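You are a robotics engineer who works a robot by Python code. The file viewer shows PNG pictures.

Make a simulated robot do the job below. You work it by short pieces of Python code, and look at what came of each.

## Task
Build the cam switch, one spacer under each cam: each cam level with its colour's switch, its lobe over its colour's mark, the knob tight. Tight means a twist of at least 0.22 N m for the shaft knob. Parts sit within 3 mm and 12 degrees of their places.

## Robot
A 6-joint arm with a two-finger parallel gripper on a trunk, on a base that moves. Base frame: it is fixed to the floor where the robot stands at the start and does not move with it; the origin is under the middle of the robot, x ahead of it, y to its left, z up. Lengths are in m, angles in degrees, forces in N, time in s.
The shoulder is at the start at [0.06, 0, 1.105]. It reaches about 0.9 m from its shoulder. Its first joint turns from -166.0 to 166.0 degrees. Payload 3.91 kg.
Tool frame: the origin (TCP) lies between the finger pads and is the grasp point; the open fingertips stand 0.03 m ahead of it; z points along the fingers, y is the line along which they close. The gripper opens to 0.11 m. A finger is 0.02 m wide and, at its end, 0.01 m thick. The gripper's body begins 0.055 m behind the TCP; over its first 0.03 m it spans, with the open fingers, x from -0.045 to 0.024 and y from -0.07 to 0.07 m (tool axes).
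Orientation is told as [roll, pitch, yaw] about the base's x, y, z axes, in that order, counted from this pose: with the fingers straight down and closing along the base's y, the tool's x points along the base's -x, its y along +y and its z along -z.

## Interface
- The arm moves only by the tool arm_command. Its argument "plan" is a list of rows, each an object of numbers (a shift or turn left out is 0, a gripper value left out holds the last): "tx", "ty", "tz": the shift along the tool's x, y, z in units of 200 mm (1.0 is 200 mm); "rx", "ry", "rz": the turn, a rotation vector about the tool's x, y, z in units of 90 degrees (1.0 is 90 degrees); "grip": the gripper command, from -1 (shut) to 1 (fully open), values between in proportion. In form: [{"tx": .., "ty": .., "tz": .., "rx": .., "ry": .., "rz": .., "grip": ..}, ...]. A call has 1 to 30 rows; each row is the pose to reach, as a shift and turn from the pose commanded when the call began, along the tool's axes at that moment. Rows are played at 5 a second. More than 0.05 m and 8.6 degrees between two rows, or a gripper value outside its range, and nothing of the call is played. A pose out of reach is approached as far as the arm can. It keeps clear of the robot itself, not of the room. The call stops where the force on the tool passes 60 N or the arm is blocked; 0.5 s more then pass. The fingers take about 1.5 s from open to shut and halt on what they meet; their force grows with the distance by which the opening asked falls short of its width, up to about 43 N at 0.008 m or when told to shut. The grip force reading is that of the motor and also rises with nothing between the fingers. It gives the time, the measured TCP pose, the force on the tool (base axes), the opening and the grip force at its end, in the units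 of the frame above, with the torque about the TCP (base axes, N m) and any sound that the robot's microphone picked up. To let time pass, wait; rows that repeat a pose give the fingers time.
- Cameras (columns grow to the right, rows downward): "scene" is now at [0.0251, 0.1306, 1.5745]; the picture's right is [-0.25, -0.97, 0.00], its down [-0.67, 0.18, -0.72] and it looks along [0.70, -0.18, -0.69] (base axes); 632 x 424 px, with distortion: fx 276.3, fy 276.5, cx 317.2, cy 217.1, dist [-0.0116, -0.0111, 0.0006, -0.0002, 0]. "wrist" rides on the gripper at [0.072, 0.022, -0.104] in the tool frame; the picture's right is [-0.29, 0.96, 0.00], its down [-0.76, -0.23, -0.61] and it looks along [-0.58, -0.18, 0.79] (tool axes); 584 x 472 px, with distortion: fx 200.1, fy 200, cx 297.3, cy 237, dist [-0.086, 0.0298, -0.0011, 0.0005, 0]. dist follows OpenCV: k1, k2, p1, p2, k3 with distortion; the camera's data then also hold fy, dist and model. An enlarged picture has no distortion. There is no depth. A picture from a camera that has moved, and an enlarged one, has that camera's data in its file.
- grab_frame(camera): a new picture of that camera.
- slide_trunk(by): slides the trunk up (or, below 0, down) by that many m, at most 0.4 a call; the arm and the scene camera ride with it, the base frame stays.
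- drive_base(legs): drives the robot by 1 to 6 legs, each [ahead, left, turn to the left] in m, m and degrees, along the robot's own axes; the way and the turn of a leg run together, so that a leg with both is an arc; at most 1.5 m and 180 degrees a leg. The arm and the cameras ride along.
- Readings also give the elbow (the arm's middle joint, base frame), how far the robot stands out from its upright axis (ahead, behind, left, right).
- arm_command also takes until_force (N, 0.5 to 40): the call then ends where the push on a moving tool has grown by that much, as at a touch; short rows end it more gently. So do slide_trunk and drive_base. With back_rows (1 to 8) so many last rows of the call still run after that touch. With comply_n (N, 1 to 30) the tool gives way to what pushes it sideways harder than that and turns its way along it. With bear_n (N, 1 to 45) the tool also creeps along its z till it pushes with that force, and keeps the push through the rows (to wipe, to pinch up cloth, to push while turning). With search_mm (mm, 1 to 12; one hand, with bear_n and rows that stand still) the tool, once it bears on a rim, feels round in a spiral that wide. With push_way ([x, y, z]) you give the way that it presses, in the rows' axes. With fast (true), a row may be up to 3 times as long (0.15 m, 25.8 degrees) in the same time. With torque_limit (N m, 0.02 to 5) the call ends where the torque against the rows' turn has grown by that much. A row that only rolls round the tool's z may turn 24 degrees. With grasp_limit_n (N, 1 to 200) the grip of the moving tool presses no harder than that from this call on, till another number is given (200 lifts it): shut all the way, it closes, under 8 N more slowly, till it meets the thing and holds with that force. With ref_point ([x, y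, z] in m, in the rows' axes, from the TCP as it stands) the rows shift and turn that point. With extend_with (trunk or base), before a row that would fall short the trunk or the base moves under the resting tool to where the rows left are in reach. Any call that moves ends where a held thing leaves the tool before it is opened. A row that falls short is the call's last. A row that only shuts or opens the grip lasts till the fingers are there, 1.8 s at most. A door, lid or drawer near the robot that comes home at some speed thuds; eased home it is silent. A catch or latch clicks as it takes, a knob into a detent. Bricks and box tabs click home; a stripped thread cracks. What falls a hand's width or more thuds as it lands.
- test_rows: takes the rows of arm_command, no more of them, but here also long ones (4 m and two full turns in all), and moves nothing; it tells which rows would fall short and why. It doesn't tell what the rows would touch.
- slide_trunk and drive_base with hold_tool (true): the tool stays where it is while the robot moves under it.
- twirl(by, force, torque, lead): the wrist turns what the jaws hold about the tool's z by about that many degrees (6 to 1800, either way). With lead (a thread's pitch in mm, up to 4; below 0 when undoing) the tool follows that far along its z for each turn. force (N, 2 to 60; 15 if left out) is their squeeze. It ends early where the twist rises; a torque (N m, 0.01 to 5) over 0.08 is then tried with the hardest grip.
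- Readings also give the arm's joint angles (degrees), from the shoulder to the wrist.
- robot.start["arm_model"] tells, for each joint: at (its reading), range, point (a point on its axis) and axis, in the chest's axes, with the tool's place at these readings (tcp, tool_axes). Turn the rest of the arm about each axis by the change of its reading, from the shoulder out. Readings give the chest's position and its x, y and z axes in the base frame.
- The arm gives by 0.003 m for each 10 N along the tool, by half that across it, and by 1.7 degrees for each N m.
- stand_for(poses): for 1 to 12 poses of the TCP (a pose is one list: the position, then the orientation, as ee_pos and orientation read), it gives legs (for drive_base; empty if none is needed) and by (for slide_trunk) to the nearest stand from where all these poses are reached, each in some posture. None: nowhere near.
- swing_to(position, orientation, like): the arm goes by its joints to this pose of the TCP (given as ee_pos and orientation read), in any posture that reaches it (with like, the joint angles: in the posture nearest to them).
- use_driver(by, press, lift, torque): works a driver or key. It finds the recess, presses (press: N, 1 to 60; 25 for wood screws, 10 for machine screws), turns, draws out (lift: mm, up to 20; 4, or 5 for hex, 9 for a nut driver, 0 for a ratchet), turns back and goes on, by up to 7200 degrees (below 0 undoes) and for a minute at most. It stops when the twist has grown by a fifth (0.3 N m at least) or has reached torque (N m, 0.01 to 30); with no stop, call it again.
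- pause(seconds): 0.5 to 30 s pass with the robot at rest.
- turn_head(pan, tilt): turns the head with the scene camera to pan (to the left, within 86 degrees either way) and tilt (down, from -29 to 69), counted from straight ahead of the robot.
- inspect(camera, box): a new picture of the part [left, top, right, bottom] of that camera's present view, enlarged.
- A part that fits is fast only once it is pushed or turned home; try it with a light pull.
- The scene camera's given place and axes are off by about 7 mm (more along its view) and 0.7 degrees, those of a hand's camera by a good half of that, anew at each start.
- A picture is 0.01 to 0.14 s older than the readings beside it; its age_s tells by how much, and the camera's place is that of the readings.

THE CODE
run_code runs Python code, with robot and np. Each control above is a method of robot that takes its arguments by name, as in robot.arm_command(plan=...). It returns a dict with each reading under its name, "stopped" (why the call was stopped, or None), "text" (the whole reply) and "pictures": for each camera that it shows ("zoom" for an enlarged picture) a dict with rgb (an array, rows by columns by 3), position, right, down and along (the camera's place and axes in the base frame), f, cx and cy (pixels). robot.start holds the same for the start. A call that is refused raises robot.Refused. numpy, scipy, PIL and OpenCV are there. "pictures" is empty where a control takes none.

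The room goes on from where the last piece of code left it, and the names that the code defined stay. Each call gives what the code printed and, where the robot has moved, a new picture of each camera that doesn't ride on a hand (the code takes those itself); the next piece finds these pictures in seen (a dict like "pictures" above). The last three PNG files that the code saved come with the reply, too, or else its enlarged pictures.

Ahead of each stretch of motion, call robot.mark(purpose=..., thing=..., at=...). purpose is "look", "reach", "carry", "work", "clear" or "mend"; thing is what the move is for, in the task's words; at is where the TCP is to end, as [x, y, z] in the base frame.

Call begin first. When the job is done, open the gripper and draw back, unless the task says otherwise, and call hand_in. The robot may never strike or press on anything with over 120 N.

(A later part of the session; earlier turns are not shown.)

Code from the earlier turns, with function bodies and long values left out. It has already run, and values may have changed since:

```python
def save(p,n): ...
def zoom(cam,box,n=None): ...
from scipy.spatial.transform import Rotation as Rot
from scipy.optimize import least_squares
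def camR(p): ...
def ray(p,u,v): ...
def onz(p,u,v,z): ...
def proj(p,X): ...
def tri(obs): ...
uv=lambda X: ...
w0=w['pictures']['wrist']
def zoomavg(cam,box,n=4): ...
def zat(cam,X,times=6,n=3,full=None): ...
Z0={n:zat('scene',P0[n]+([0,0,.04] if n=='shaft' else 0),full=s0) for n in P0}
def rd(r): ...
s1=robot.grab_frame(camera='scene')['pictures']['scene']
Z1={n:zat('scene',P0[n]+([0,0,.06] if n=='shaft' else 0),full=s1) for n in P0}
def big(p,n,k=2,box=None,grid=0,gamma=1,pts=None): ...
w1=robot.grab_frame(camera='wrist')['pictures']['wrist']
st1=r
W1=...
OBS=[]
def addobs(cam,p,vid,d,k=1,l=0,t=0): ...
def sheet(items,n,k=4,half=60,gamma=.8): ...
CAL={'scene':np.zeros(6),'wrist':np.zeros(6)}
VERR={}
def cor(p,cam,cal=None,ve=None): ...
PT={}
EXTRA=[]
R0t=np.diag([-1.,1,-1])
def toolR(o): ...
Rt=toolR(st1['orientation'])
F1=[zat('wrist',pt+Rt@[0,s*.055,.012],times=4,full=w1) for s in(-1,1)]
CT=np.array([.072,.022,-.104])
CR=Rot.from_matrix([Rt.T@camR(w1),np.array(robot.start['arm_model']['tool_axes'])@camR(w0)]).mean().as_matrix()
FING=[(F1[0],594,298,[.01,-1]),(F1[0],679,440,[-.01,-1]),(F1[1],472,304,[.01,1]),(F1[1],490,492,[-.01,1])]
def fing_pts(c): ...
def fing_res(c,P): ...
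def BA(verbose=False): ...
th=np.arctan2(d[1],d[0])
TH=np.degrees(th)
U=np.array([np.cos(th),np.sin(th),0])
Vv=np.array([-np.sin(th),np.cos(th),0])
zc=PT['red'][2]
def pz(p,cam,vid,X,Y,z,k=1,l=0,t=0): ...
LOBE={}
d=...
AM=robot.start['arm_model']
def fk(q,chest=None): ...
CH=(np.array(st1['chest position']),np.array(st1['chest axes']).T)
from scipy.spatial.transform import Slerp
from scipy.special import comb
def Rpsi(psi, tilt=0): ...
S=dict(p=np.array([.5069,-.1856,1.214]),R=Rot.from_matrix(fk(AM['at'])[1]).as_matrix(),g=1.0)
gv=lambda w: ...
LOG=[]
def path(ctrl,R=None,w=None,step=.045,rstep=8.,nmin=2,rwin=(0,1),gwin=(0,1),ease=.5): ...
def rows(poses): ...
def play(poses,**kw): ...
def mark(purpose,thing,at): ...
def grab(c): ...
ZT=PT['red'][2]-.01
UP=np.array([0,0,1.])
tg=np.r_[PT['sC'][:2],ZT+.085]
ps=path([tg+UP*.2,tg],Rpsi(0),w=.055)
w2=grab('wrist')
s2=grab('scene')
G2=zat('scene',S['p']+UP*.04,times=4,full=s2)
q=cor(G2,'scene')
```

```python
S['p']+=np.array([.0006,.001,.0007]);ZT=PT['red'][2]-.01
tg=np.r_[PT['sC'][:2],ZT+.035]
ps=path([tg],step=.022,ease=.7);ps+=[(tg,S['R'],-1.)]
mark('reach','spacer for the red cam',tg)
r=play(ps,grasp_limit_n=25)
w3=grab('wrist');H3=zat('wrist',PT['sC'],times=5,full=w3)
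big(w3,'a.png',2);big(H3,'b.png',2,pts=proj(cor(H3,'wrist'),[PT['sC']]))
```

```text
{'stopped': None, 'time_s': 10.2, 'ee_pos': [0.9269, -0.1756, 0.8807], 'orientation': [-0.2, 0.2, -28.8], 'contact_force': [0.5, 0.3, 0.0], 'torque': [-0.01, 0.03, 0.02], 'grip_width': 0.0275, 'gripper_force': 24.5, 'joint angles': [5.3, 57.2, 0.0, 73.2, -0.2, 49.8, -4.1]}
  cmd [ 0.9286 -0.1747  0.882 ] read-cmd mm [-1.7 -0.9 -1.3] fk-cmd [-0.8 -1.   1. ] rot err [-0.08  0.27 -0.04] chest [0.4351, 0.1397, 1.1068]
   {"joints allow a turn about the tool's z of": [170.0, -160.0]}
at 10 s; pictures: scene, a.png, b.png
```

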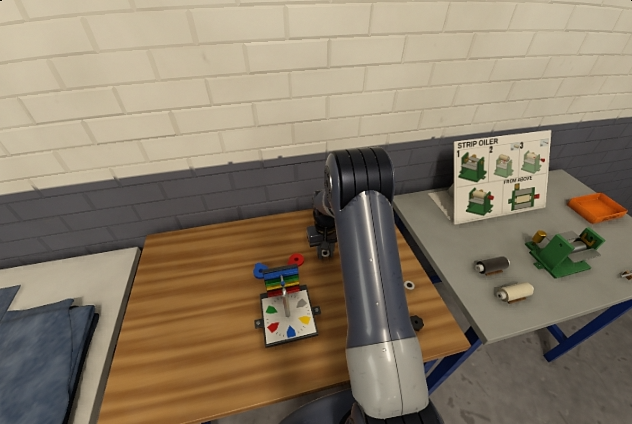

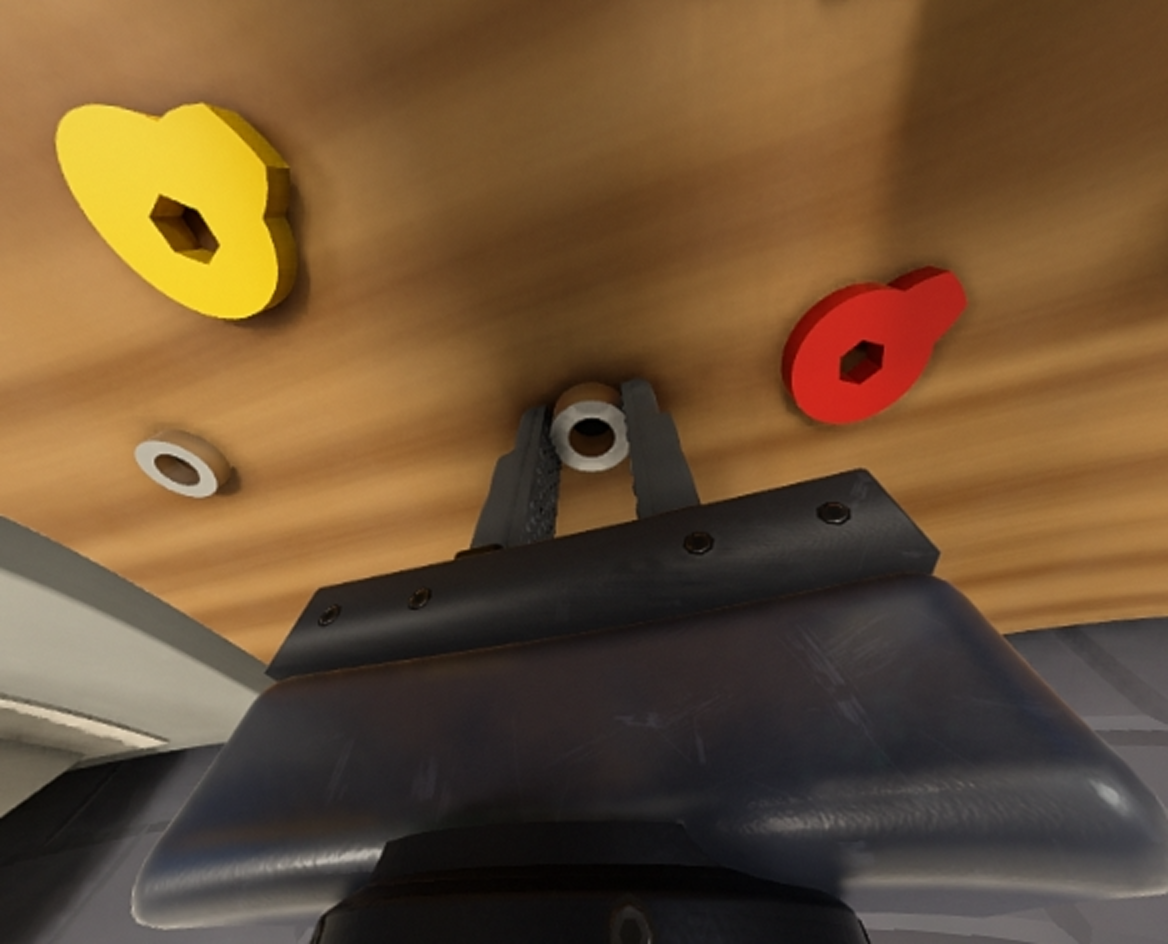

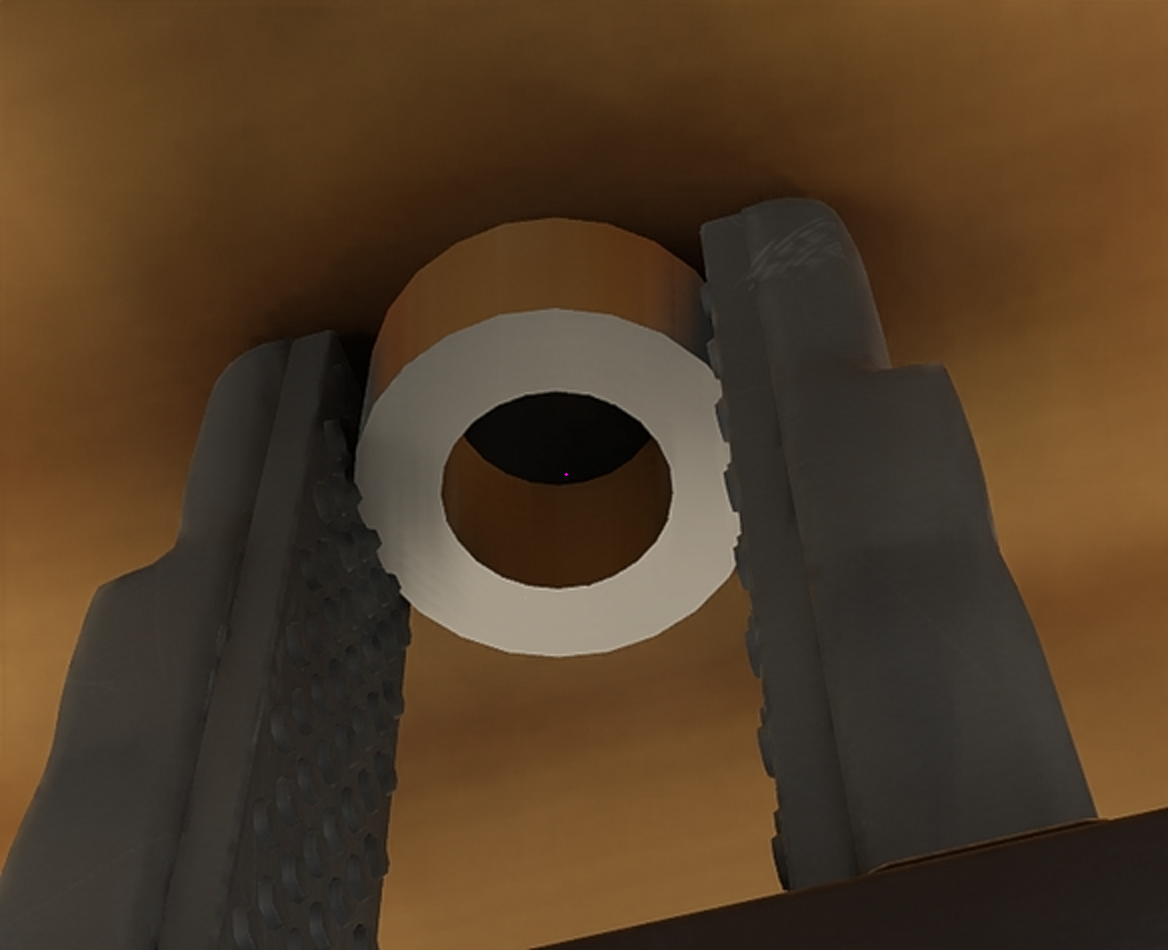

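```python
addobs('wrist',w3,'w3',dict(sD=(176,469),yellow=(184.5,229),red=(861.5,362)),2)
BA()
from scipy.ndimage import map_coordinates,gaussian_filter
def tcam(p):
    c=CAL['wrist'];q=dict(p);q['position']=CT+CR@c[:3];q['right'],q['down'],q['along']=(CR@Rot.from_rotvec(c[3:]).as_matrix()).T;return q
def edgefit(p,model,x0,scale,rng=(14,7,4),prior=None,thr=3):
    im=[gaussian_filter(p['rgb'][...,c].astype(float),.9) for c in range(3)];x=np.array(x0,float);H,W=im[0].shape
    for R_ in rng:
        P,T=model(x);a=proj(p,P);t=proj(p,P+T*1e-4)-a;t/=np.linalg.norm(t,axis=1)[:,None];n=np.c_[-t[:,1],t[:,0]]
        s=np.arange(-R_,R_+.01,.25);Q=a[:,None]+n[:,None]*s[None,:,None]
        g=np.sqrt(sum(np.gradient(map_coordinates(c,[Q[...,1],Q[...,0]],order=3,mode='nearest'),.25,axis=1)**2 for c in im))
        j=g.argmax(1);E=Q[np.arange(len(a)),j];ok=(g.max(1)>thr)&(j>0)&(j<len(s)-1)&(E[:,0]>2)&(E[:,0]<W-3)&(E[:,1]>2)&(E[:,1]<H-3)
        f=lambda x:np.r_[((proj(p,model(x)[0])-E)*n).sum(1)[ok],prior(x) if prior else []]
        o=least_squares(f,x,x_scale=scale,loss='cauchy',f_scale=max(.6,R_/6));x=o.x
    e=f(x);print('  fit n',ok.sum(),'of',len(ok),'inl',(abs(e)<1).sum(),'med',np.median(abs(e)).round(2));return x
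def circ(c,r,R=np.eye(3),a0=0,a1=360,n=48):
    a=np.radians(np.linspace(a0,a1,n,endpoint=False));return c+np.c_[np.cos(a),np.sin(a),0*a]@R.T*r,np.c_[-np.sin(a),np.cos(a),0*a]@R.T
def poly(V,n=8,closed=True):
    V=np.array(V);P=[];T=[]
    for i in range(len(V) if closed else len(V)-1):
        a,b=V[i],V[(i+1)%len(V)]
        for s in np.linspace(.15,.85,n): P.append(a+(b-a)*s);T.append((b-a)/np.linalg.norm(b-a))
    return np.array(P),np.array(T)
def cat(*L): return np.vstack([l[0] for l in L]),np.vstack([l[1] for l in L])
q=tcam(H3);zt=(cor(w3,'wrist',ve=VERR['w3'])['position'][2]-PT['sC'][2])+q['position'][2];print('top z in tool',zt)
c0=onz(q,278,245,zt)
m=lambda x:cat(circ(np.r_[x[:2],zt],x[2]),circ(np.r_[x[:2],zt],x[3]),circ(np.r_[x[:2],zt+x[4]],x[3],a0=-40,a1=60,n=20),circ(np.r_[x[:2],zt+x[4]],x[2],a0=150,a1=240,n=16))
x=edgefit(q,m,[*c0[:2],.008,.014,.015],.001,rng=(7,4));print(x*1e3)
hold=np.r_[x[:2],zt+x[4]]
def fx(X): return np.r_[uv(np.array(X)-PT['top']),X[2]]
Rg=Rpsi(-15);tg=PT['top']+UP*.007-Rg@hold
ps=path([S['p']+UP*.2,tg+UP*.06-Vv*.03,tg],Rg)
print(np.array([fx(p+R@hold) for p,R,g in ps]))
```

```text
rms 0.3448733912964753 [('rL', 's0', array([ 2.1, -0.8])), ('gL', 's1', array([-0.3,  1.7]))]
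[[ 0.0073 -0.0025  0.0002  0.0101 -0.0037 -0.0055]
 [ 0.0009  0.0009 -0.001   0.0027  0.0037  0.0029]]
green [ 0.9652 -0.4231  0.8571] [0.0013 0.0012 0.0014]
knob [ 0.5894 -0.1885  0.8728] [0.001  0.001  0.0018]
pb [0.8134 0.0633 0.8613] [0.0011 0.001  0.0015]
red [ 0.9761 -0.0913  0.8571] [0.001  0.0009 0.0014]
sA [ 0.6759 -0.0842  0.8742] [0.0009 0.0009 0.0015]
sB [ 0.669  -0.2746  0.8681] [0.0009 0.001  0.0015]
sC [ 0.9284 -0.1749  0.8625] [0.0011 0.001  0.0016]
sD [ 0.8148 -0.3141  0.8562] [0.0009 0.001  0.0014]
top [0.8394 0.0492 0.9884] [0.0011 0.0009 0.0014]
yellow [ 0.7982 -0.2096  0.8571] [0.0009 0.0009 0.0014]
top z in tool 0.018248748015016553
  fit n 122 of 132 inl 118 med 0.13
[-2.2949 -0.3044  8.5026 15.0016 14.9548]
[[ 0.1879 -0.1535  0.8646]
 [ 0.1861 -0.1524  0.8843]
 [ 0.1814 -0.1493  0.9101]
 [ 0.1709 -0.1422  0.9418]
 [ 0.1514 -0.129   0.9752]
 [ 0.123  -0.1091  1.0033]
 [ 0.0899 -0.085   1.0213]
 [ 0.058  -0.0605  1.0283]
 [ 0.0318 -0.0387  1.0265]
 [ 0.0135 -0.0213  1.019 ]
 [ 0.0033 -0.0086  1.0082]
 [ 0.      0.      0.9954]]
at 10 s; pictures: none, as the robot has not moved
```

```python
mark('carry','spacer for the red cam',tg)
r=play(ps)
w4=grab('wrist');H4=zat('wrist',PT['top'],times=4,full=w4);B4=zat('wrist',np.r_[PT['top'][:2],PT['pb'][2]],times=3,full=w4)
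big(w4,'a.png',2);big(H4,'b.png',2,pts=proj(cor(H4,'wrist'),[PT['top']]));big(B4,'c.png',2,pts=proj(cor(B4,'wrist'),[PT[n] for n in PT]))
```

```text
{'stopped': None, 'time_s': 13.6, 'ee_pos': [0.8363, 0.0502, 1.0274], 'orientation': [-0.1, -0.1, -43.9], 'contact_force': [0.4, -0.2, -0.6], 'torque': [0.02, 0.02, 0.02], 'grip_width': 0.0275, 'gripper_force': 24.1, 'joint angles': [-17.8, 20.9, 0.0, 105.4, 0.0, 53.7, 33.8]}
  cmd [0.8379 0.051  1.0286] read-cmd mm [-1.6 -0.8 -1.2] fk-cmd [-1.9  0.2 -0.7] rot err [-0.14 -0.   -0.14] chest [0.4335, 0.141, 1.1055]
   {"joints allow a turn about the tool's z of": [130.0, -200.0]}
at 14 s; pictures: scene, a.png, b.png, c.png
```

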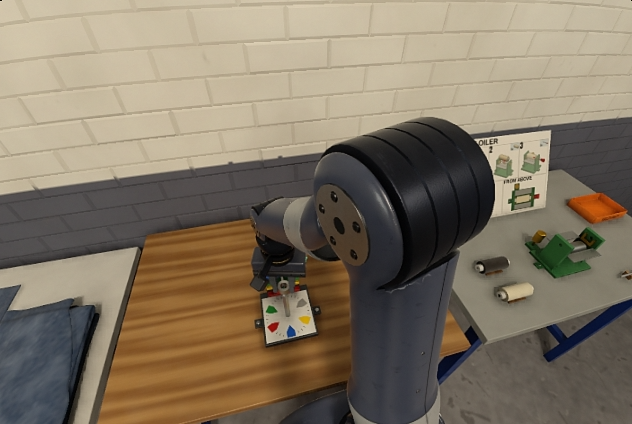

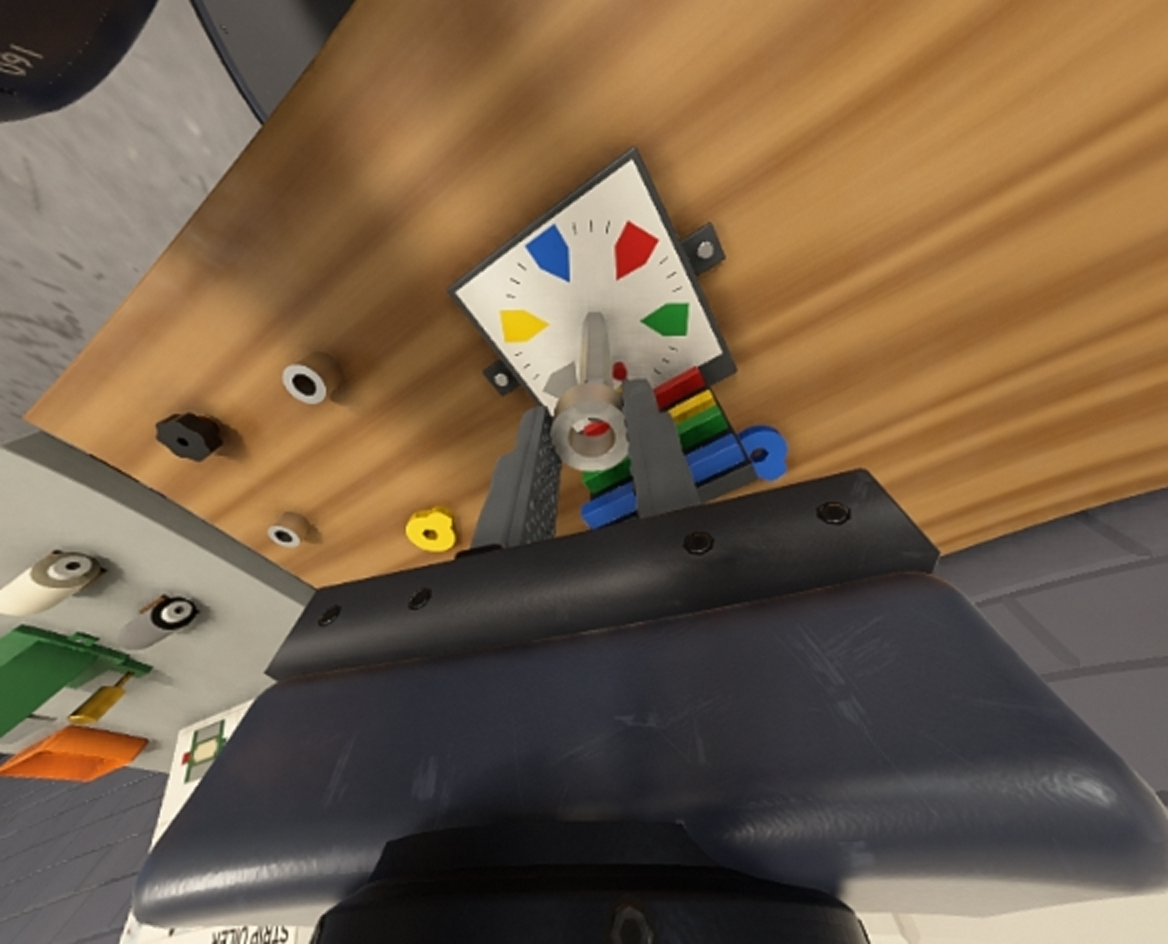

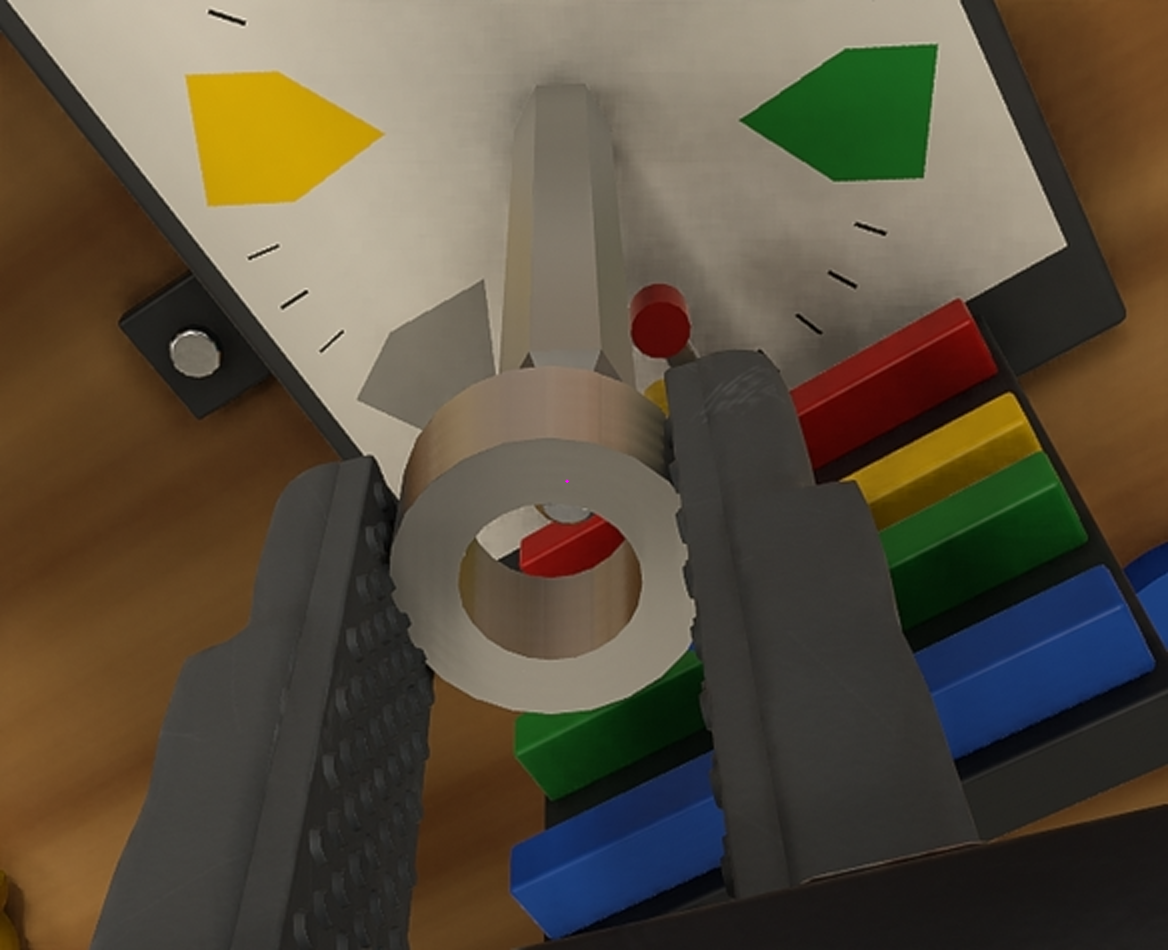

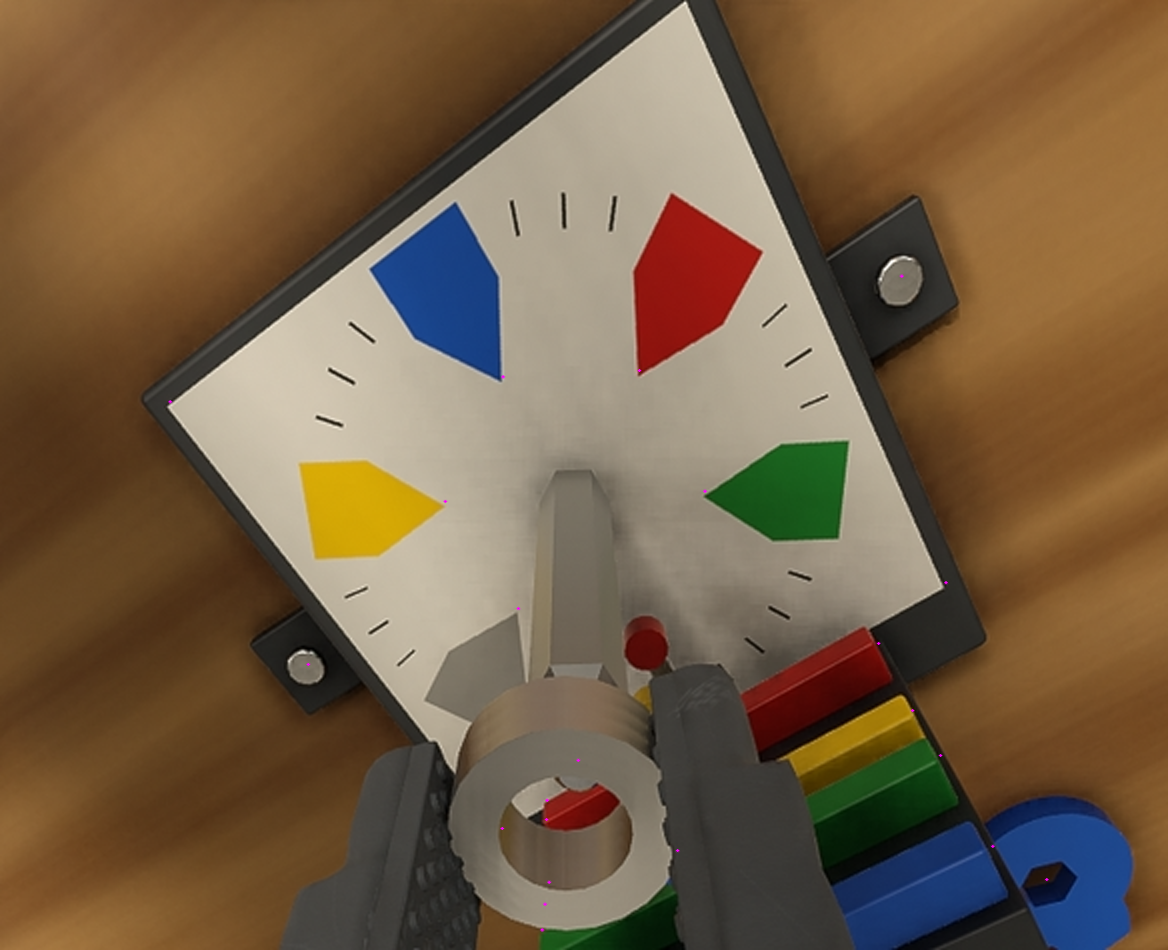

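```python
addobs('wrist',B4,'w4',dict(pFR=(167,406),pFL=(686,1),pBL=(944,587),py=(445,506),pb=(502,382),pr=(639,376),pg=(703,496),pk=(517,613),scL=(901,281),scR=(305,667)),2)
addobs('wrist',H4,'w4',dict(bL=(1123,601),bR=(513,891),bRb=(512,849),gL=(1053,478),gR=(516,747),rL=(971,321),rR=(521,565)),2)
addobs('wrist',w4,'w4',dict(sA=(304,384),sB=(283,536.5),yellow=(430,534)),2)
OBS[:]=[o for o in OBS if not(o[2] in('rL','yL'))]
BA(True)
s4=grab('scene');G4=zat('scene',PT['top'],full=s4)
def intool(p,vid,X): # world points -> tool frame, by way of the wrist picture
    a=cor(p,'wrist',ve=VERR[vid]);b=tcam(p);R=camR(b)@camR(a).T
    return (np.array(X)-a['position'])@R.T+b['position'],R
q=tcam(H4)
m=lambda x:cat(circ(x[:3],.0085),circ(x[:3],.015),circ(x[:3]+[0,0,x[3]],.015,a0=-40,a1=60,n=20),circ(x[:3]+[0,0,x[3]],.0085,a0=150,a1=240,n=16))
x=edgefit(q,m,[*hold[:2],zt,.015],.001,rng=(5,3));print('spacer',x*1e3)
T,Rw=intool(w4,'w4',[PT['top'],PT['top']-UP*.02,PT['top']-UP*.08]);print(T*1e3,Rw@UP)
big(G4,'a.png',2,gamma=.7,pts=proj(cor(G4,'scene'),[PT[n] for n in PT]))
big(H4,'b.png',4,box=[180,130,380,370],gamma=.7,pts=proj(q,np.vstack([m(x)[0],circ(T[0],.003)[0]])))
```

```text
rms 0.4183103914430138 [('gL', 's1', array([0.3, 2.8])), ('bR', 'w1', array([1.3, 2.2])), ('gR', 'w4', array([-0.4,  1.8]))]
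[[ 0.0076 -0.0032  0.0002  0.0095 -0.0035 -0.005 ]
 [ 0.0009  0.0009 -0.0011  0.0029  0.0037  0.0029]]
s0 [-0.0004 -0.0007  0.0003  0.0001  0.0001  0.0004]
s1 [-0.     -0.0002 -0.0001 -0.0003 -0.0002  0.0002]
w0 [ 0.0003 -0.      0.     -0.     -0.0001 -0.    ]
w1 [ 0.0005  0.0005  0.0003  0.0003 -0.0002 -0.0005]
w2 [-0.0005 -0.0008 -0.0005 -0.0002  0.0002 -0.0002]
w3 [ 0.     -0.      0.     -0.0001  0.      0.0001]
w4 [ 0.      0.0005  0.0001  0.0005 -0.0002  0.0007]
green [ 0.9647 -0.4232  0.8573] [0.0012 0.0012 0.0013]
knob [ 0.5892 -0.1888  0.873 ] [0.001  0.001  0.0016]
pb [0.8137 0.063  0.861 ] [0.0009 0.0008 0.0013]
red [ 0.9759 -0.0916  0.8572] [0.0009 0.0008 0.0013]
sA [ 0.6758 -0.0844  0.8744] [0.0008 0.0008 0.0014]
sB [ 0.6686 -0.2745  0.8686] [0.0009 0.001  0.0014]
sC [ 0.9283 -0.1752  0.8626] [0.001  0.0009 0.0015]
sD [ 0.8146 -0.3142  0.8564] [0.0009 0.0009 0.0013]
top [0.8396 0.0489 0.9883] [0.0009 0.0008 0.0013]
yellow [ 0.7979 -0.2098  0.8572] [0.0008 0.0008 0.0013]
  fit n 122 of 132 inl 116 med 0.19
spacer [-2.1433 -0.3165 18.046  14.9833]
[[ -3.8695   0.6     38.9894]
 [ -3.8813   0.6084  58.9894]
 [ -3.9166   0.6335 118.9894]] [ 0.0006 -0.0004 -1.    ]
at 14 s; pictures: a.png, b.png
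```

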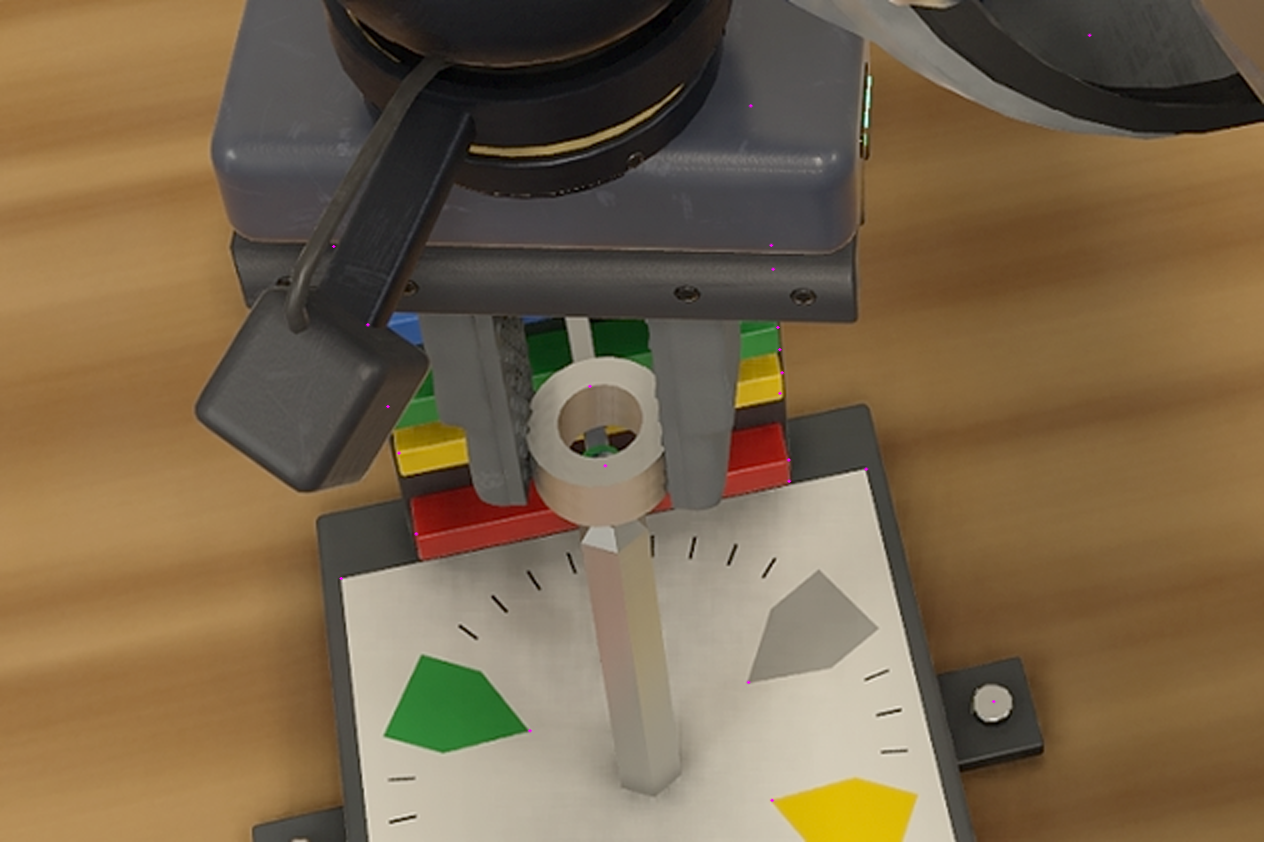

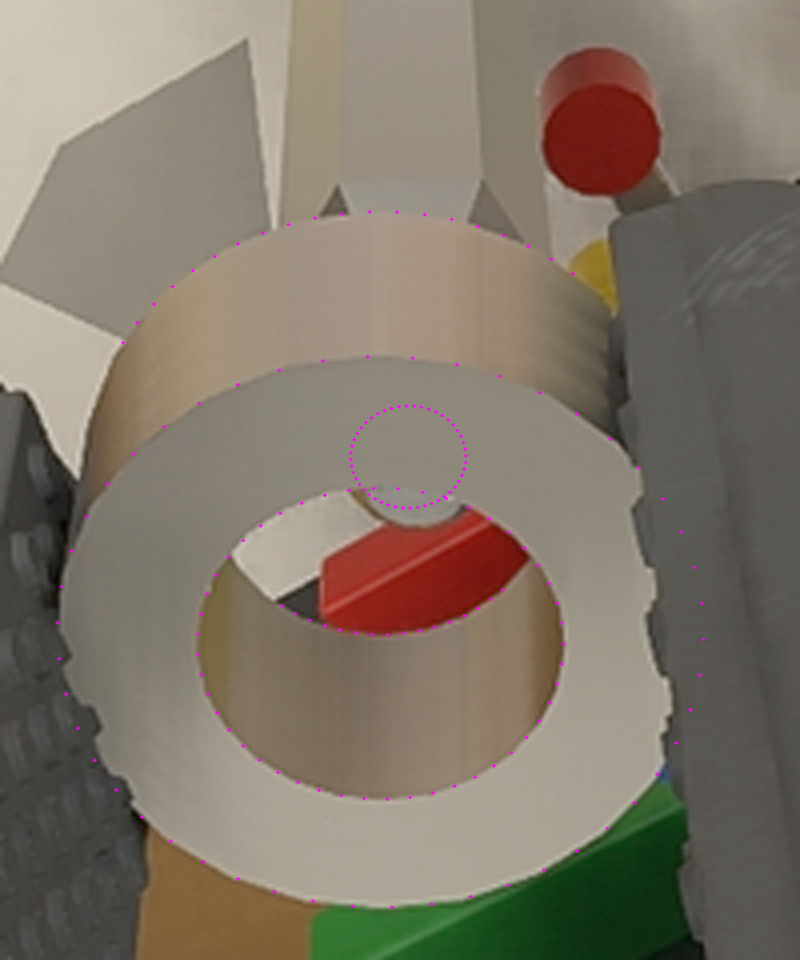

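```python
OBS[:]=[o for o in OBS if o[2] not in('bL','bR','bRb','gL','gR','gRb','rR','rRb','yR','yRb')]
addobs('wrist',H4,'w4',dict(hx=(340,184)),4,180,130);addobs('scene',Z1['shaft'],'s1',dict(hx=(633,349)),2);addobs('scene',Z0['shaft'],'s0',dict(hx=(458,335)),3,150,20)
import warnings;warnings.simplefilter('ignore')
BA();print(fx(PT['hx']),np.linalg.norm(PT['pFL']-PT['pFR']),np.linalg.norm(PT['pFL']-PT['pBL']))
T,Rw=intool(w4,'w4',[PT['top'],PT['top']-UP*.02,PT['top']-UP*.08]);print(T*1e3,Rw@UP)
RF=np.array([U,Vv,UP]).T
def rz(a): return Rot.from_euler('z',a,degrees=True).as_matrix()
def dial(sh,angs=(60,120,180,240),paper=True):
    L=[poly(np.array([[sh[0],0,0],[sh[1],sh[3],0],[sh[2],sh[3],0],[sh[2],-sh[3],0],[sh[1],-sh[3],0]])@rz(a).T,6) for a in angs]
    if paper: L.append(poly(np.array([[1,1,0],[-1,1,0],[-1,-1,0],[.3,-1,0]])*.065,20,False))
    return cat(*L)
print([fx(pz(B4,'wrist','w4',*x,PT['pb'][2],2)) for x in[(502,382),(498,275),(456,203),(370,269),(413,337)]])
q=tcam(B4);o0,Rw=intool(w4,'w4',np.r_[PT['top'][:2],PT['pb'][2]])
def dial(sh,angs=(60,120,180,240),paper=True):
    L=[poly(np.array([[sh[0],0,0],[sh[1],sh[3],0],[sh[2],sh[4],0],[sh[2],-sh[4],0],[sh[1],-sh[3],0]])@rz(a).T,6) for a in angs]
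    if paper: L.append(poly(np.array([[1,1,0],[-1,1,0],[-1,-1,0],[.3,-1,0]])*.065,20,False))
    return cat(*L)
def m(x):
    P,T=dial(x[6:]);R=Rot.from_rotvec(x[3:6]).as_matrix()@Rw@RF;return P@R.T+x[:3],T@R.T
x=edgefit(q,m,[*o0,0,0,0,.03,.048,.062,.011,.011],.001,rng=(8,4,3));print(x*1e3,o0*1e3)
R=Rot.from_rotvec(x[3:6]).as_matrix()@Rw@RF;print((x[:3]+R@UP*.107)*1e3,R@UP);SH=x[6:]
```

```text
rms 0.20025922771509536 []
[[ 0.0069 -0.0044  0.0001  0.0087 -0.0032 -0.0038]
 [ 0.0006  0.0008 -0.0012  0.0023  0.0056  0.0042]]
green [ 0.9645 -0.4229  0.8575] [0.0012 0.0012 0.0013]
knob [ 0.5894 -0.1883  0.8735] [0.001  0.001  0.0016]
pb [0.814  0.0633 0.8618] [0.0009 0.0008 0.0013]
red [ 0.9762 -0.0915  0.8575] [0.0009 0.0008 0.0013]
sA [ 0.6762 -0.0841  0.8746] [0.0008 0.0008 0.0014]
sB [ 0.6688 -0.2742  0.8687] [0.0009 0.001  0.0014]
sC [ 0.9284 -0.175   0.863 ] [0.001  0.0009 0.0015]
sD [ 0.8148 -0.314   0.8565] [0.0009 0.0009 0.0013]
top [0.84   0.0491 0.9889] [0.0009 0.0008 0.0013]
yellow [ 0.7982 -0.2095  0.8575] [0.0008 0.0008 0.0013]
[-0.0077 -0.      0.9685] 0.1297410614393368 0.12964217370689052
[[ -3.9765   0.9611  38.1518]
 [ -3.9875   0.9692  58.1518]
 [ -4.0205   0.9937 118.1518]] [ 0.0006 -0.0004 -1.    ]
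[array([-0.0296, -0.    ,  0.8618]), array([-0.0468,  0.0106,  0.8618]), array([-0.0616,  0.0106,  0.8618]), array([-0.0617, -0.0111,  0.8618]), array([-0.0469, -0.0112,  0.8618])]
  fit n 180 of 180 inl 180 med 0.02
[ -4.2677   0.8751 165.4526   0.3278  -0.8879  -2.8883  29.9855  46.7078  62.0346  10.7722  10.927 ] [ -4.0465   1.0128 165.2996]
[-4.1139  0.8663 58.4527] [ 0.0014 -0.0001 -1.    ]
at 14 s; pictures: none, as the robot has not moved
```

```python
Xp,e=tri([(cor(Z0['shaft'],'scene',ve=VERR['s0']),792/3+150,117/3+20),(cor(W1['shaft'],'wrist',ve=VERR['w1']),280,453.5)]);print('plate top',fx(Xp),e)
def fit_spacer(p,x0):
    m=lambda x:cat(circ(x[:3],.0085),circ(x[:3],.015),circ(x[:3]+[0,0,x[3]],.015,a0=-40,a1=60,n=20),circ(x[:3]+[0,0,x[3]],.0085,a0=160,a1=230,n=12))
    x=edgefit(tcam(p),m,x0,.001,rng=(12,6,3));print('spacer',x*1e3);return x,m(x)[0]
xs,_=fit_spacer(H4,[*hold[:2],zt,.015])
d=np.array([-.00405,.0009,0])-np.r_[xs[:2],0];print(d*1e3)
assert Xp[2]<PT['top'][2]
p1=S['p']+S['R']@d
ps=[(p1-UP*z,S['R'],None) for z in np.linspace(.005,.087,17)]
mark('carry','spacer for the red cam',ps[-1][0])
r=play(ps,until_force=8)
w5=grab('wrist');big(w5,'a.png',2);big(zat('scene',PT['top']-UP*.05),'b.png',2,gamma=.7)
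```

```text
plate top [ 0.0688 -0.0468  0.9773] [array([-0., -0.]), array([-0., -0.])]
  fit n 119 of 128 inl 112 med 0.22
spacer [-2.1057 -0.363  18.0161 14.9589]
[-1.9443  1.263   0.    ]
{'stopped': None, 'time_s': 17.5, 'ee_pos': [0.8392, 0.0495, 0.9392], 'orientation': [-0.1, 0.0, -43.9], 'contact_force': [-0.1, 1.5, -0.1], 'torque': [0.04, -0.01, 0.04], 'grip_width': 0.0273, 'gripper_force': 21.8, 'joint angles': [-17.6, 32.9, 0.0, 108.6, 0.0, 38.5, 33.7]}
  cmd [0.8402 0.0506 0.9416] read-cmd mm [-1.  -1.1 -2.4] fk-cmd [-1.1 -1.1 -1. ] rot err [-0.07  0.07 -0.14] chest [0.4336, 0.1411, 1.1055]
   {"joints allow a turn about the tool's z of": [140.0, -200.0]}
at 17 s; pictures: scene, a.png, b.png
```

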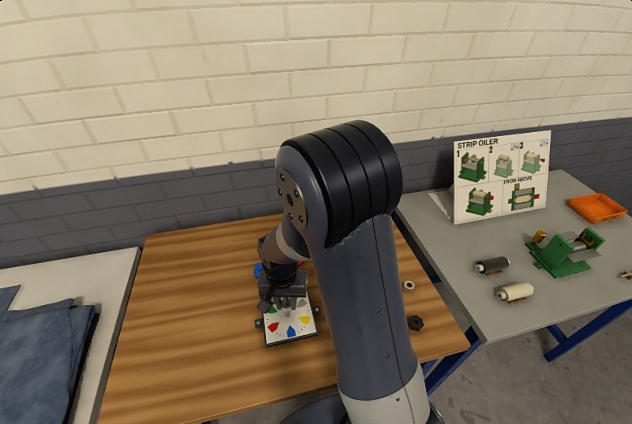

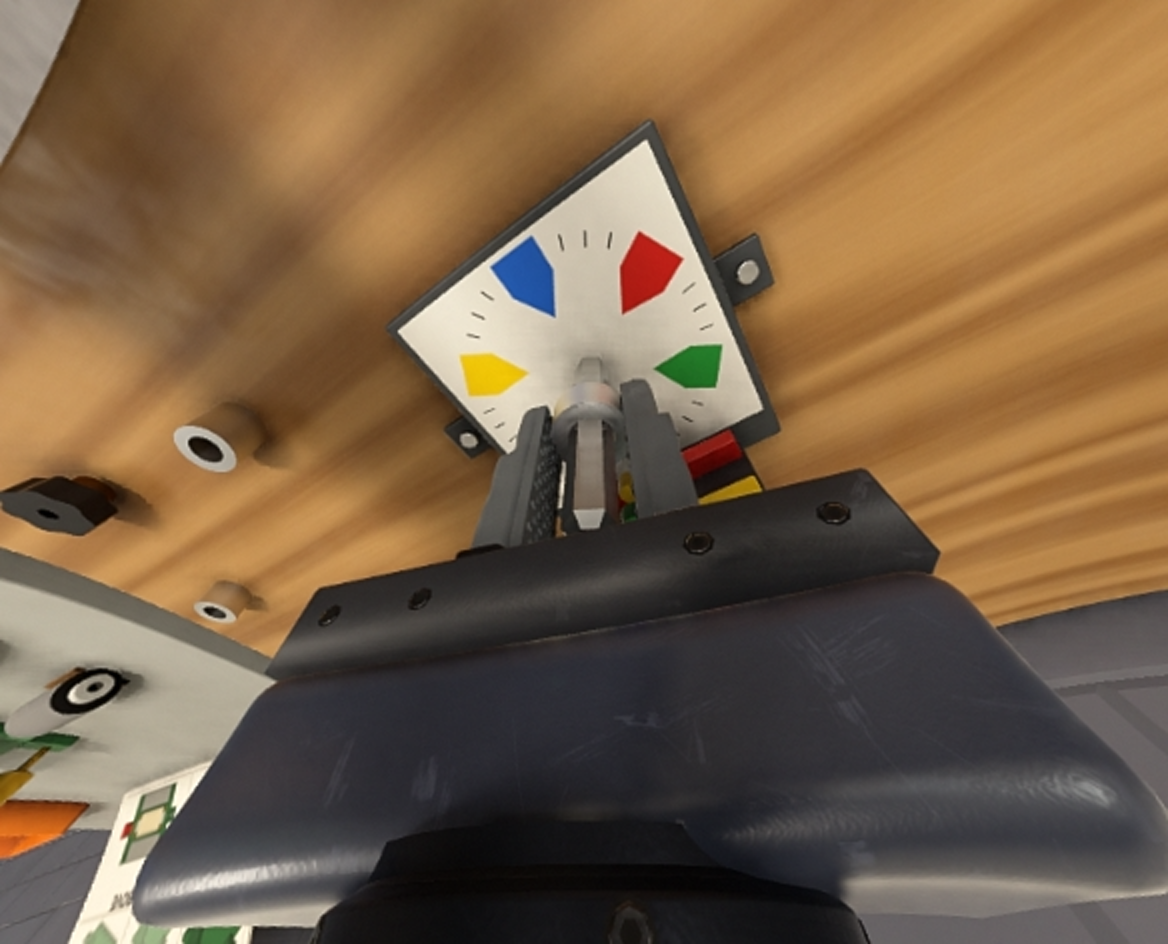

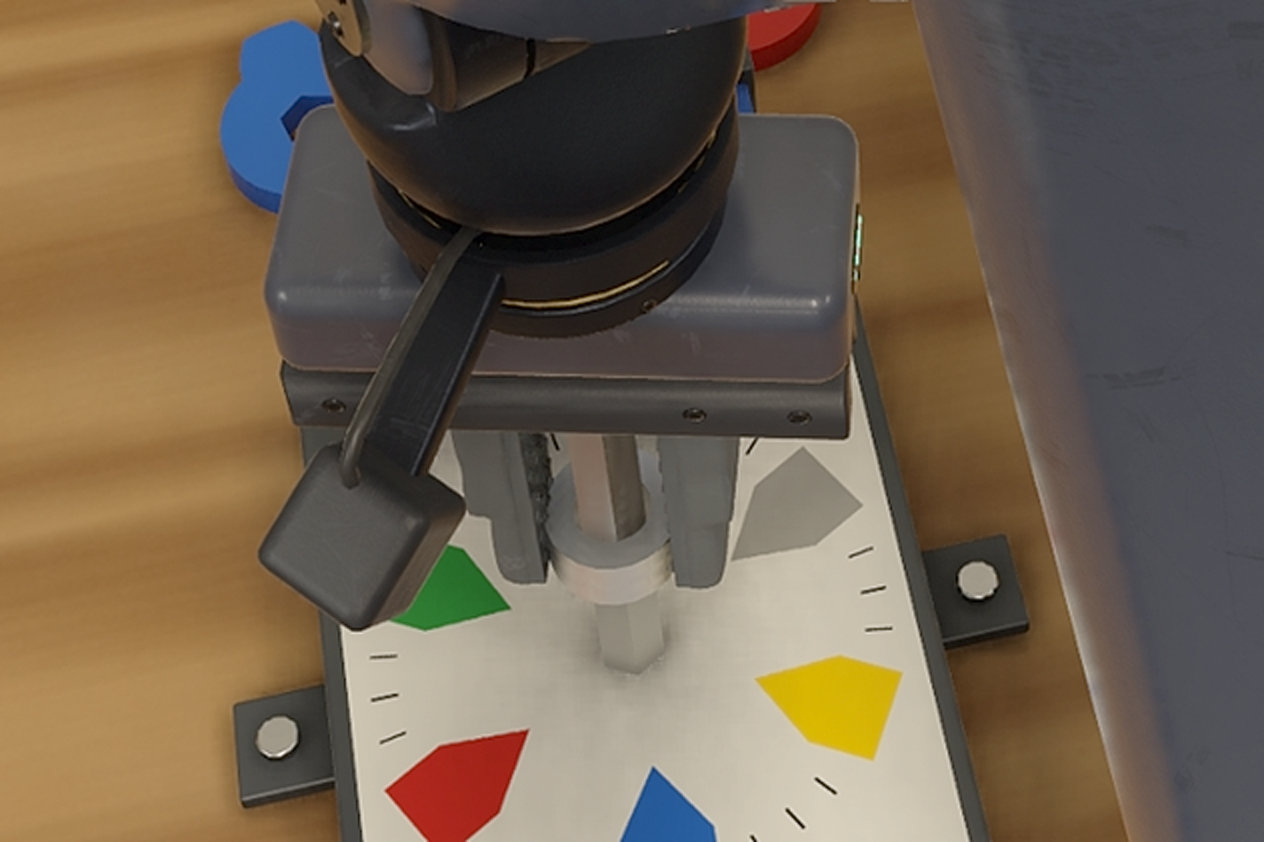

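```python
S['p']+=np.array([-.001,-.0007,-.0011])
def box(x,y,z,d=.005): return np.array(np.meshgrid(*[np.linspace(a,b,max(2,int(abs(b-a)/d)+1)) for a,b in(x,y,z)])).reshape(3,-1).T
def gpts(w):
    L=[box((-.045,.024),(-.072,.072),(-.11,-.055),.008),box((.055,.112),(0,.052),(-.145,-.09),.008)]
    for s in(-1,1): L+=[box((-.01,.01),(s*w/2,s*(w/2+.012)),(.005,.03),.003),box((-.01,.01),(s*w/2,s*(w/2+.02)),(-.055,.005),.003)]
    return np.vstack(L)
def clear(ps,w,shaft=True,held=None):
    G=gpts(w);G=G if held is None else np.vstack([G,held]);out=[];prev=(S['p'],S['R'])
    for p,R,g in ps:
        dm=1
        for pp in((p+prev[0])/2,p):
            X=(G@R.T+pp-np.r_[PT['top'][:2],0])@RF
            B=[((.057,-.049,.84),(.08,.049,.979)),((.026,-.0055,.87),(.06,.0055,.973)),((-.072,-.095,.84),(.085,.095,.863))]+([((-.008,-.008,.84),(.008,.008,.99))] if shaft else [])
            dm=min([dm]+[np.linalg.norm(np.maximum(0,np.maximum(np.array(a)-X,X-b)),axis=1).min() for a,b in B])
        out.append(round(dm*1e3));prev=(p,R)
    return out
def camV(): return np.array([[np.cos(a),np.sin(a),0] for a in np.radians(np.arange(0,360,60))])
def cammodel(c,R,rh=.00855,ro=.0235,tip=.0335):
    P,T=cat(poly(camV()*rh,6),circ(np.zeros(3),ro,a0=40,a1=326,n=48),poly([[tip,-.0065,0],[tip,.0065,0]],8,False));return P@R.T+c,T@R.T
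for n,p,vid in(('red',w3,'w3'),('yellow',w3,'w3')):
    x=edgefit(cor(p,'wrist',ve=VERR[vid]),lambda x:cammodel(np.r_[x[:2],PT[n][2]],RF@rz(x[2]*1e3),*x[3:]),[*PT[n][:2],LOBE[n]/1e3,.00855,.0235,.0335],.001,rng=(4,2));print(n,x*1e3);LOBE[n]=x[2]*1e3
ZT=PT['red'][2]-.01
tg=np.r_[PT['red'][:2],ZT+.07]
ps=path([S['p']+UP*.1,S['p']+UP*.14,S['p']+UP*.16,tg+UP*.19,tg+UP*.12,tg],Rpsi(LOBE['red']-160),rwin=(.25,.8))
print(len(ps),clear(ps,.068))
```

```text
fit n 92 of 92 inl 92 med 0.03
red [976.174  -91.734  121.9602   8.3547  23.9932  33.8395]
  fit n 92 of 92 inl 92 med 0.02
yellow [ 798.5535 -210.034   110.715     8.3928   24.0021   33.8534]
14 [13, 24, 24, 24, 34, 58, 70, 64, 62, 68, 76, 65, 48, 34]
at 17 s; pictures: none, as the robot has not moved
```

```python
mark('clear','spacer for the red cam',S['p'])
r=play([(S['p'],S['R'],gv(.068))]);print(r['text'])
big(grab('wrist'),'a.png',2,box=[170,40,430,290])
mark('reach','red cam',tg)
r=play(ps)
w6=grab('wrist');big(w6,'b.png',2)
def cammodel(c,R,rh=.00837,ro=.024,tip=.03385):
    P,T=cat(poly(camV()*rh,6),circ(np.zeros(3),ro,a0=40,a1=326,n=48),poly([[tip,-.0065,0],[tip,.0065,0]],8,False));return P@R.T+c,T@R.T
def ccam(p): # wrist picture placed by the commanded pose
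    b=tcam(p);q=dict(p);q['position']=S['p']+S['R']@b['position'];q['right'],q['down'],q['along']=(S['R']@camR(b)).T;return q
def see_cam(n):
    p=ccam(zat('wrist',PT[n],times=4))
    x=edgefit(p,lambda x:cammodel(x[:3],RF@rz(x[3]*1e3)),[*PT[n],LOBE[n]/1e3],.001,rng=(14,7,3));print(n,x*1e3,'vs',PT[n]*1e3)
    big(p,'c.png',2,pts=proj(p,cammodel(x[:3],RF@rz(x[3]*1e3))[0]));return x[:3],x[3]*1e3
cp,lobe=see_cam('red')
```

```text
{'stopped': None, 'time_s': 18.2, 'ee_pos': [0.8404, 0.0489, 0.9391], 'orientation': [-0.1, 0.0, -43.9], 'contact_force': [0.6, -0.3, 0.3], 'torque': [0.0, 0.0, 0.01], 'grip_width': 0.0682, 'gripper_force': 0.0, 'joint angles': [-17.6, 33.1, 0.0, 108.5, 0.0, 38.5, 33.6]}
  cmd [0.8392 0.0499 0.9405] read-cmd mm [ 1.2 -1.  -1.4] fk-cmd [ 0.3 -0.6 -0.9] rot err [-0.07  0.07 -0.14] chest [0.4337, 0.141, 1.1055]
   {'mean force': [0.16, 0.47, 0.04], "joints allow a turn about the tool's z of": [140.0, -200.0]}
time_s: 18.2
ee_pos: [0.8404, 0.0489, 0.9391]
orientation: [-0.1, 0.0, -43.9]
contact_force: [0.6, -0.3, 0.3]
mean force: [0.16, 0.47, 0.04]
torque: [0.0, 0.0, 0.01]
grip_width: 0.0682
gripper_force: 0.0
joint angles: [-17.6, 33.1, 0.0, 108.5, 0.0, 38.5, 33.6]
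elbow: [0.6553, 0.0793, 1.4264]
joints allow a turn about the tool's z of: [140.0, -200.0]
trunk travel left (down, up): [-0.545, 0.045]
robot x, y, heading: [0.4312, 0.1371, -27.8]
stands out: [0.458, 0.296, 0.296, 0.296]
chest position: [0.4337, 0.141, 1.1055]
chest axes: [[0.8846, -0.4663, -0.0006], [0.4663, 0.8846, -0.0007], [0.0008, 0.0004, 1.0]]
head pan, tilt: [-14.7, 43.9]
{'stopped': None, 'time_s': 21.9, 'ee_pos': [0.9774, -0.0927, 0.917], 'orientation': [-0.1, -0.1, -66.7], 'contact_force': [0.0, -0.1, 0.4], 'torque': [-0.02, -0.02, -0.04], 'grip_width': 0.0682, 'gripper_force': 0.0, 'joint angles': [-5.3, 53.8, 0.0, 72.2, -0.1, 54.0, 44.2]}
  cmd [ 0.9762 -0.0915  0.9175] read-cmd mm [ 1.2 -1.2 -0.5] fk-cmd [ 0.9 -0.7  0.3] rot err [-0.13  0.05  0.1 ] chest [0.4345, 0.1391, 1.106]
   {"joints allow a turn about the tool's z of": [120.0, -210.0]}
  fit n 92 of 92 inl 89 med 0.23
red [975.013  -91.9176 858.7682 120.5862] vs [976.2167 -91.4635 857.5313]
at 22 s; pictures: scene, a.png, b.png, c.png
```

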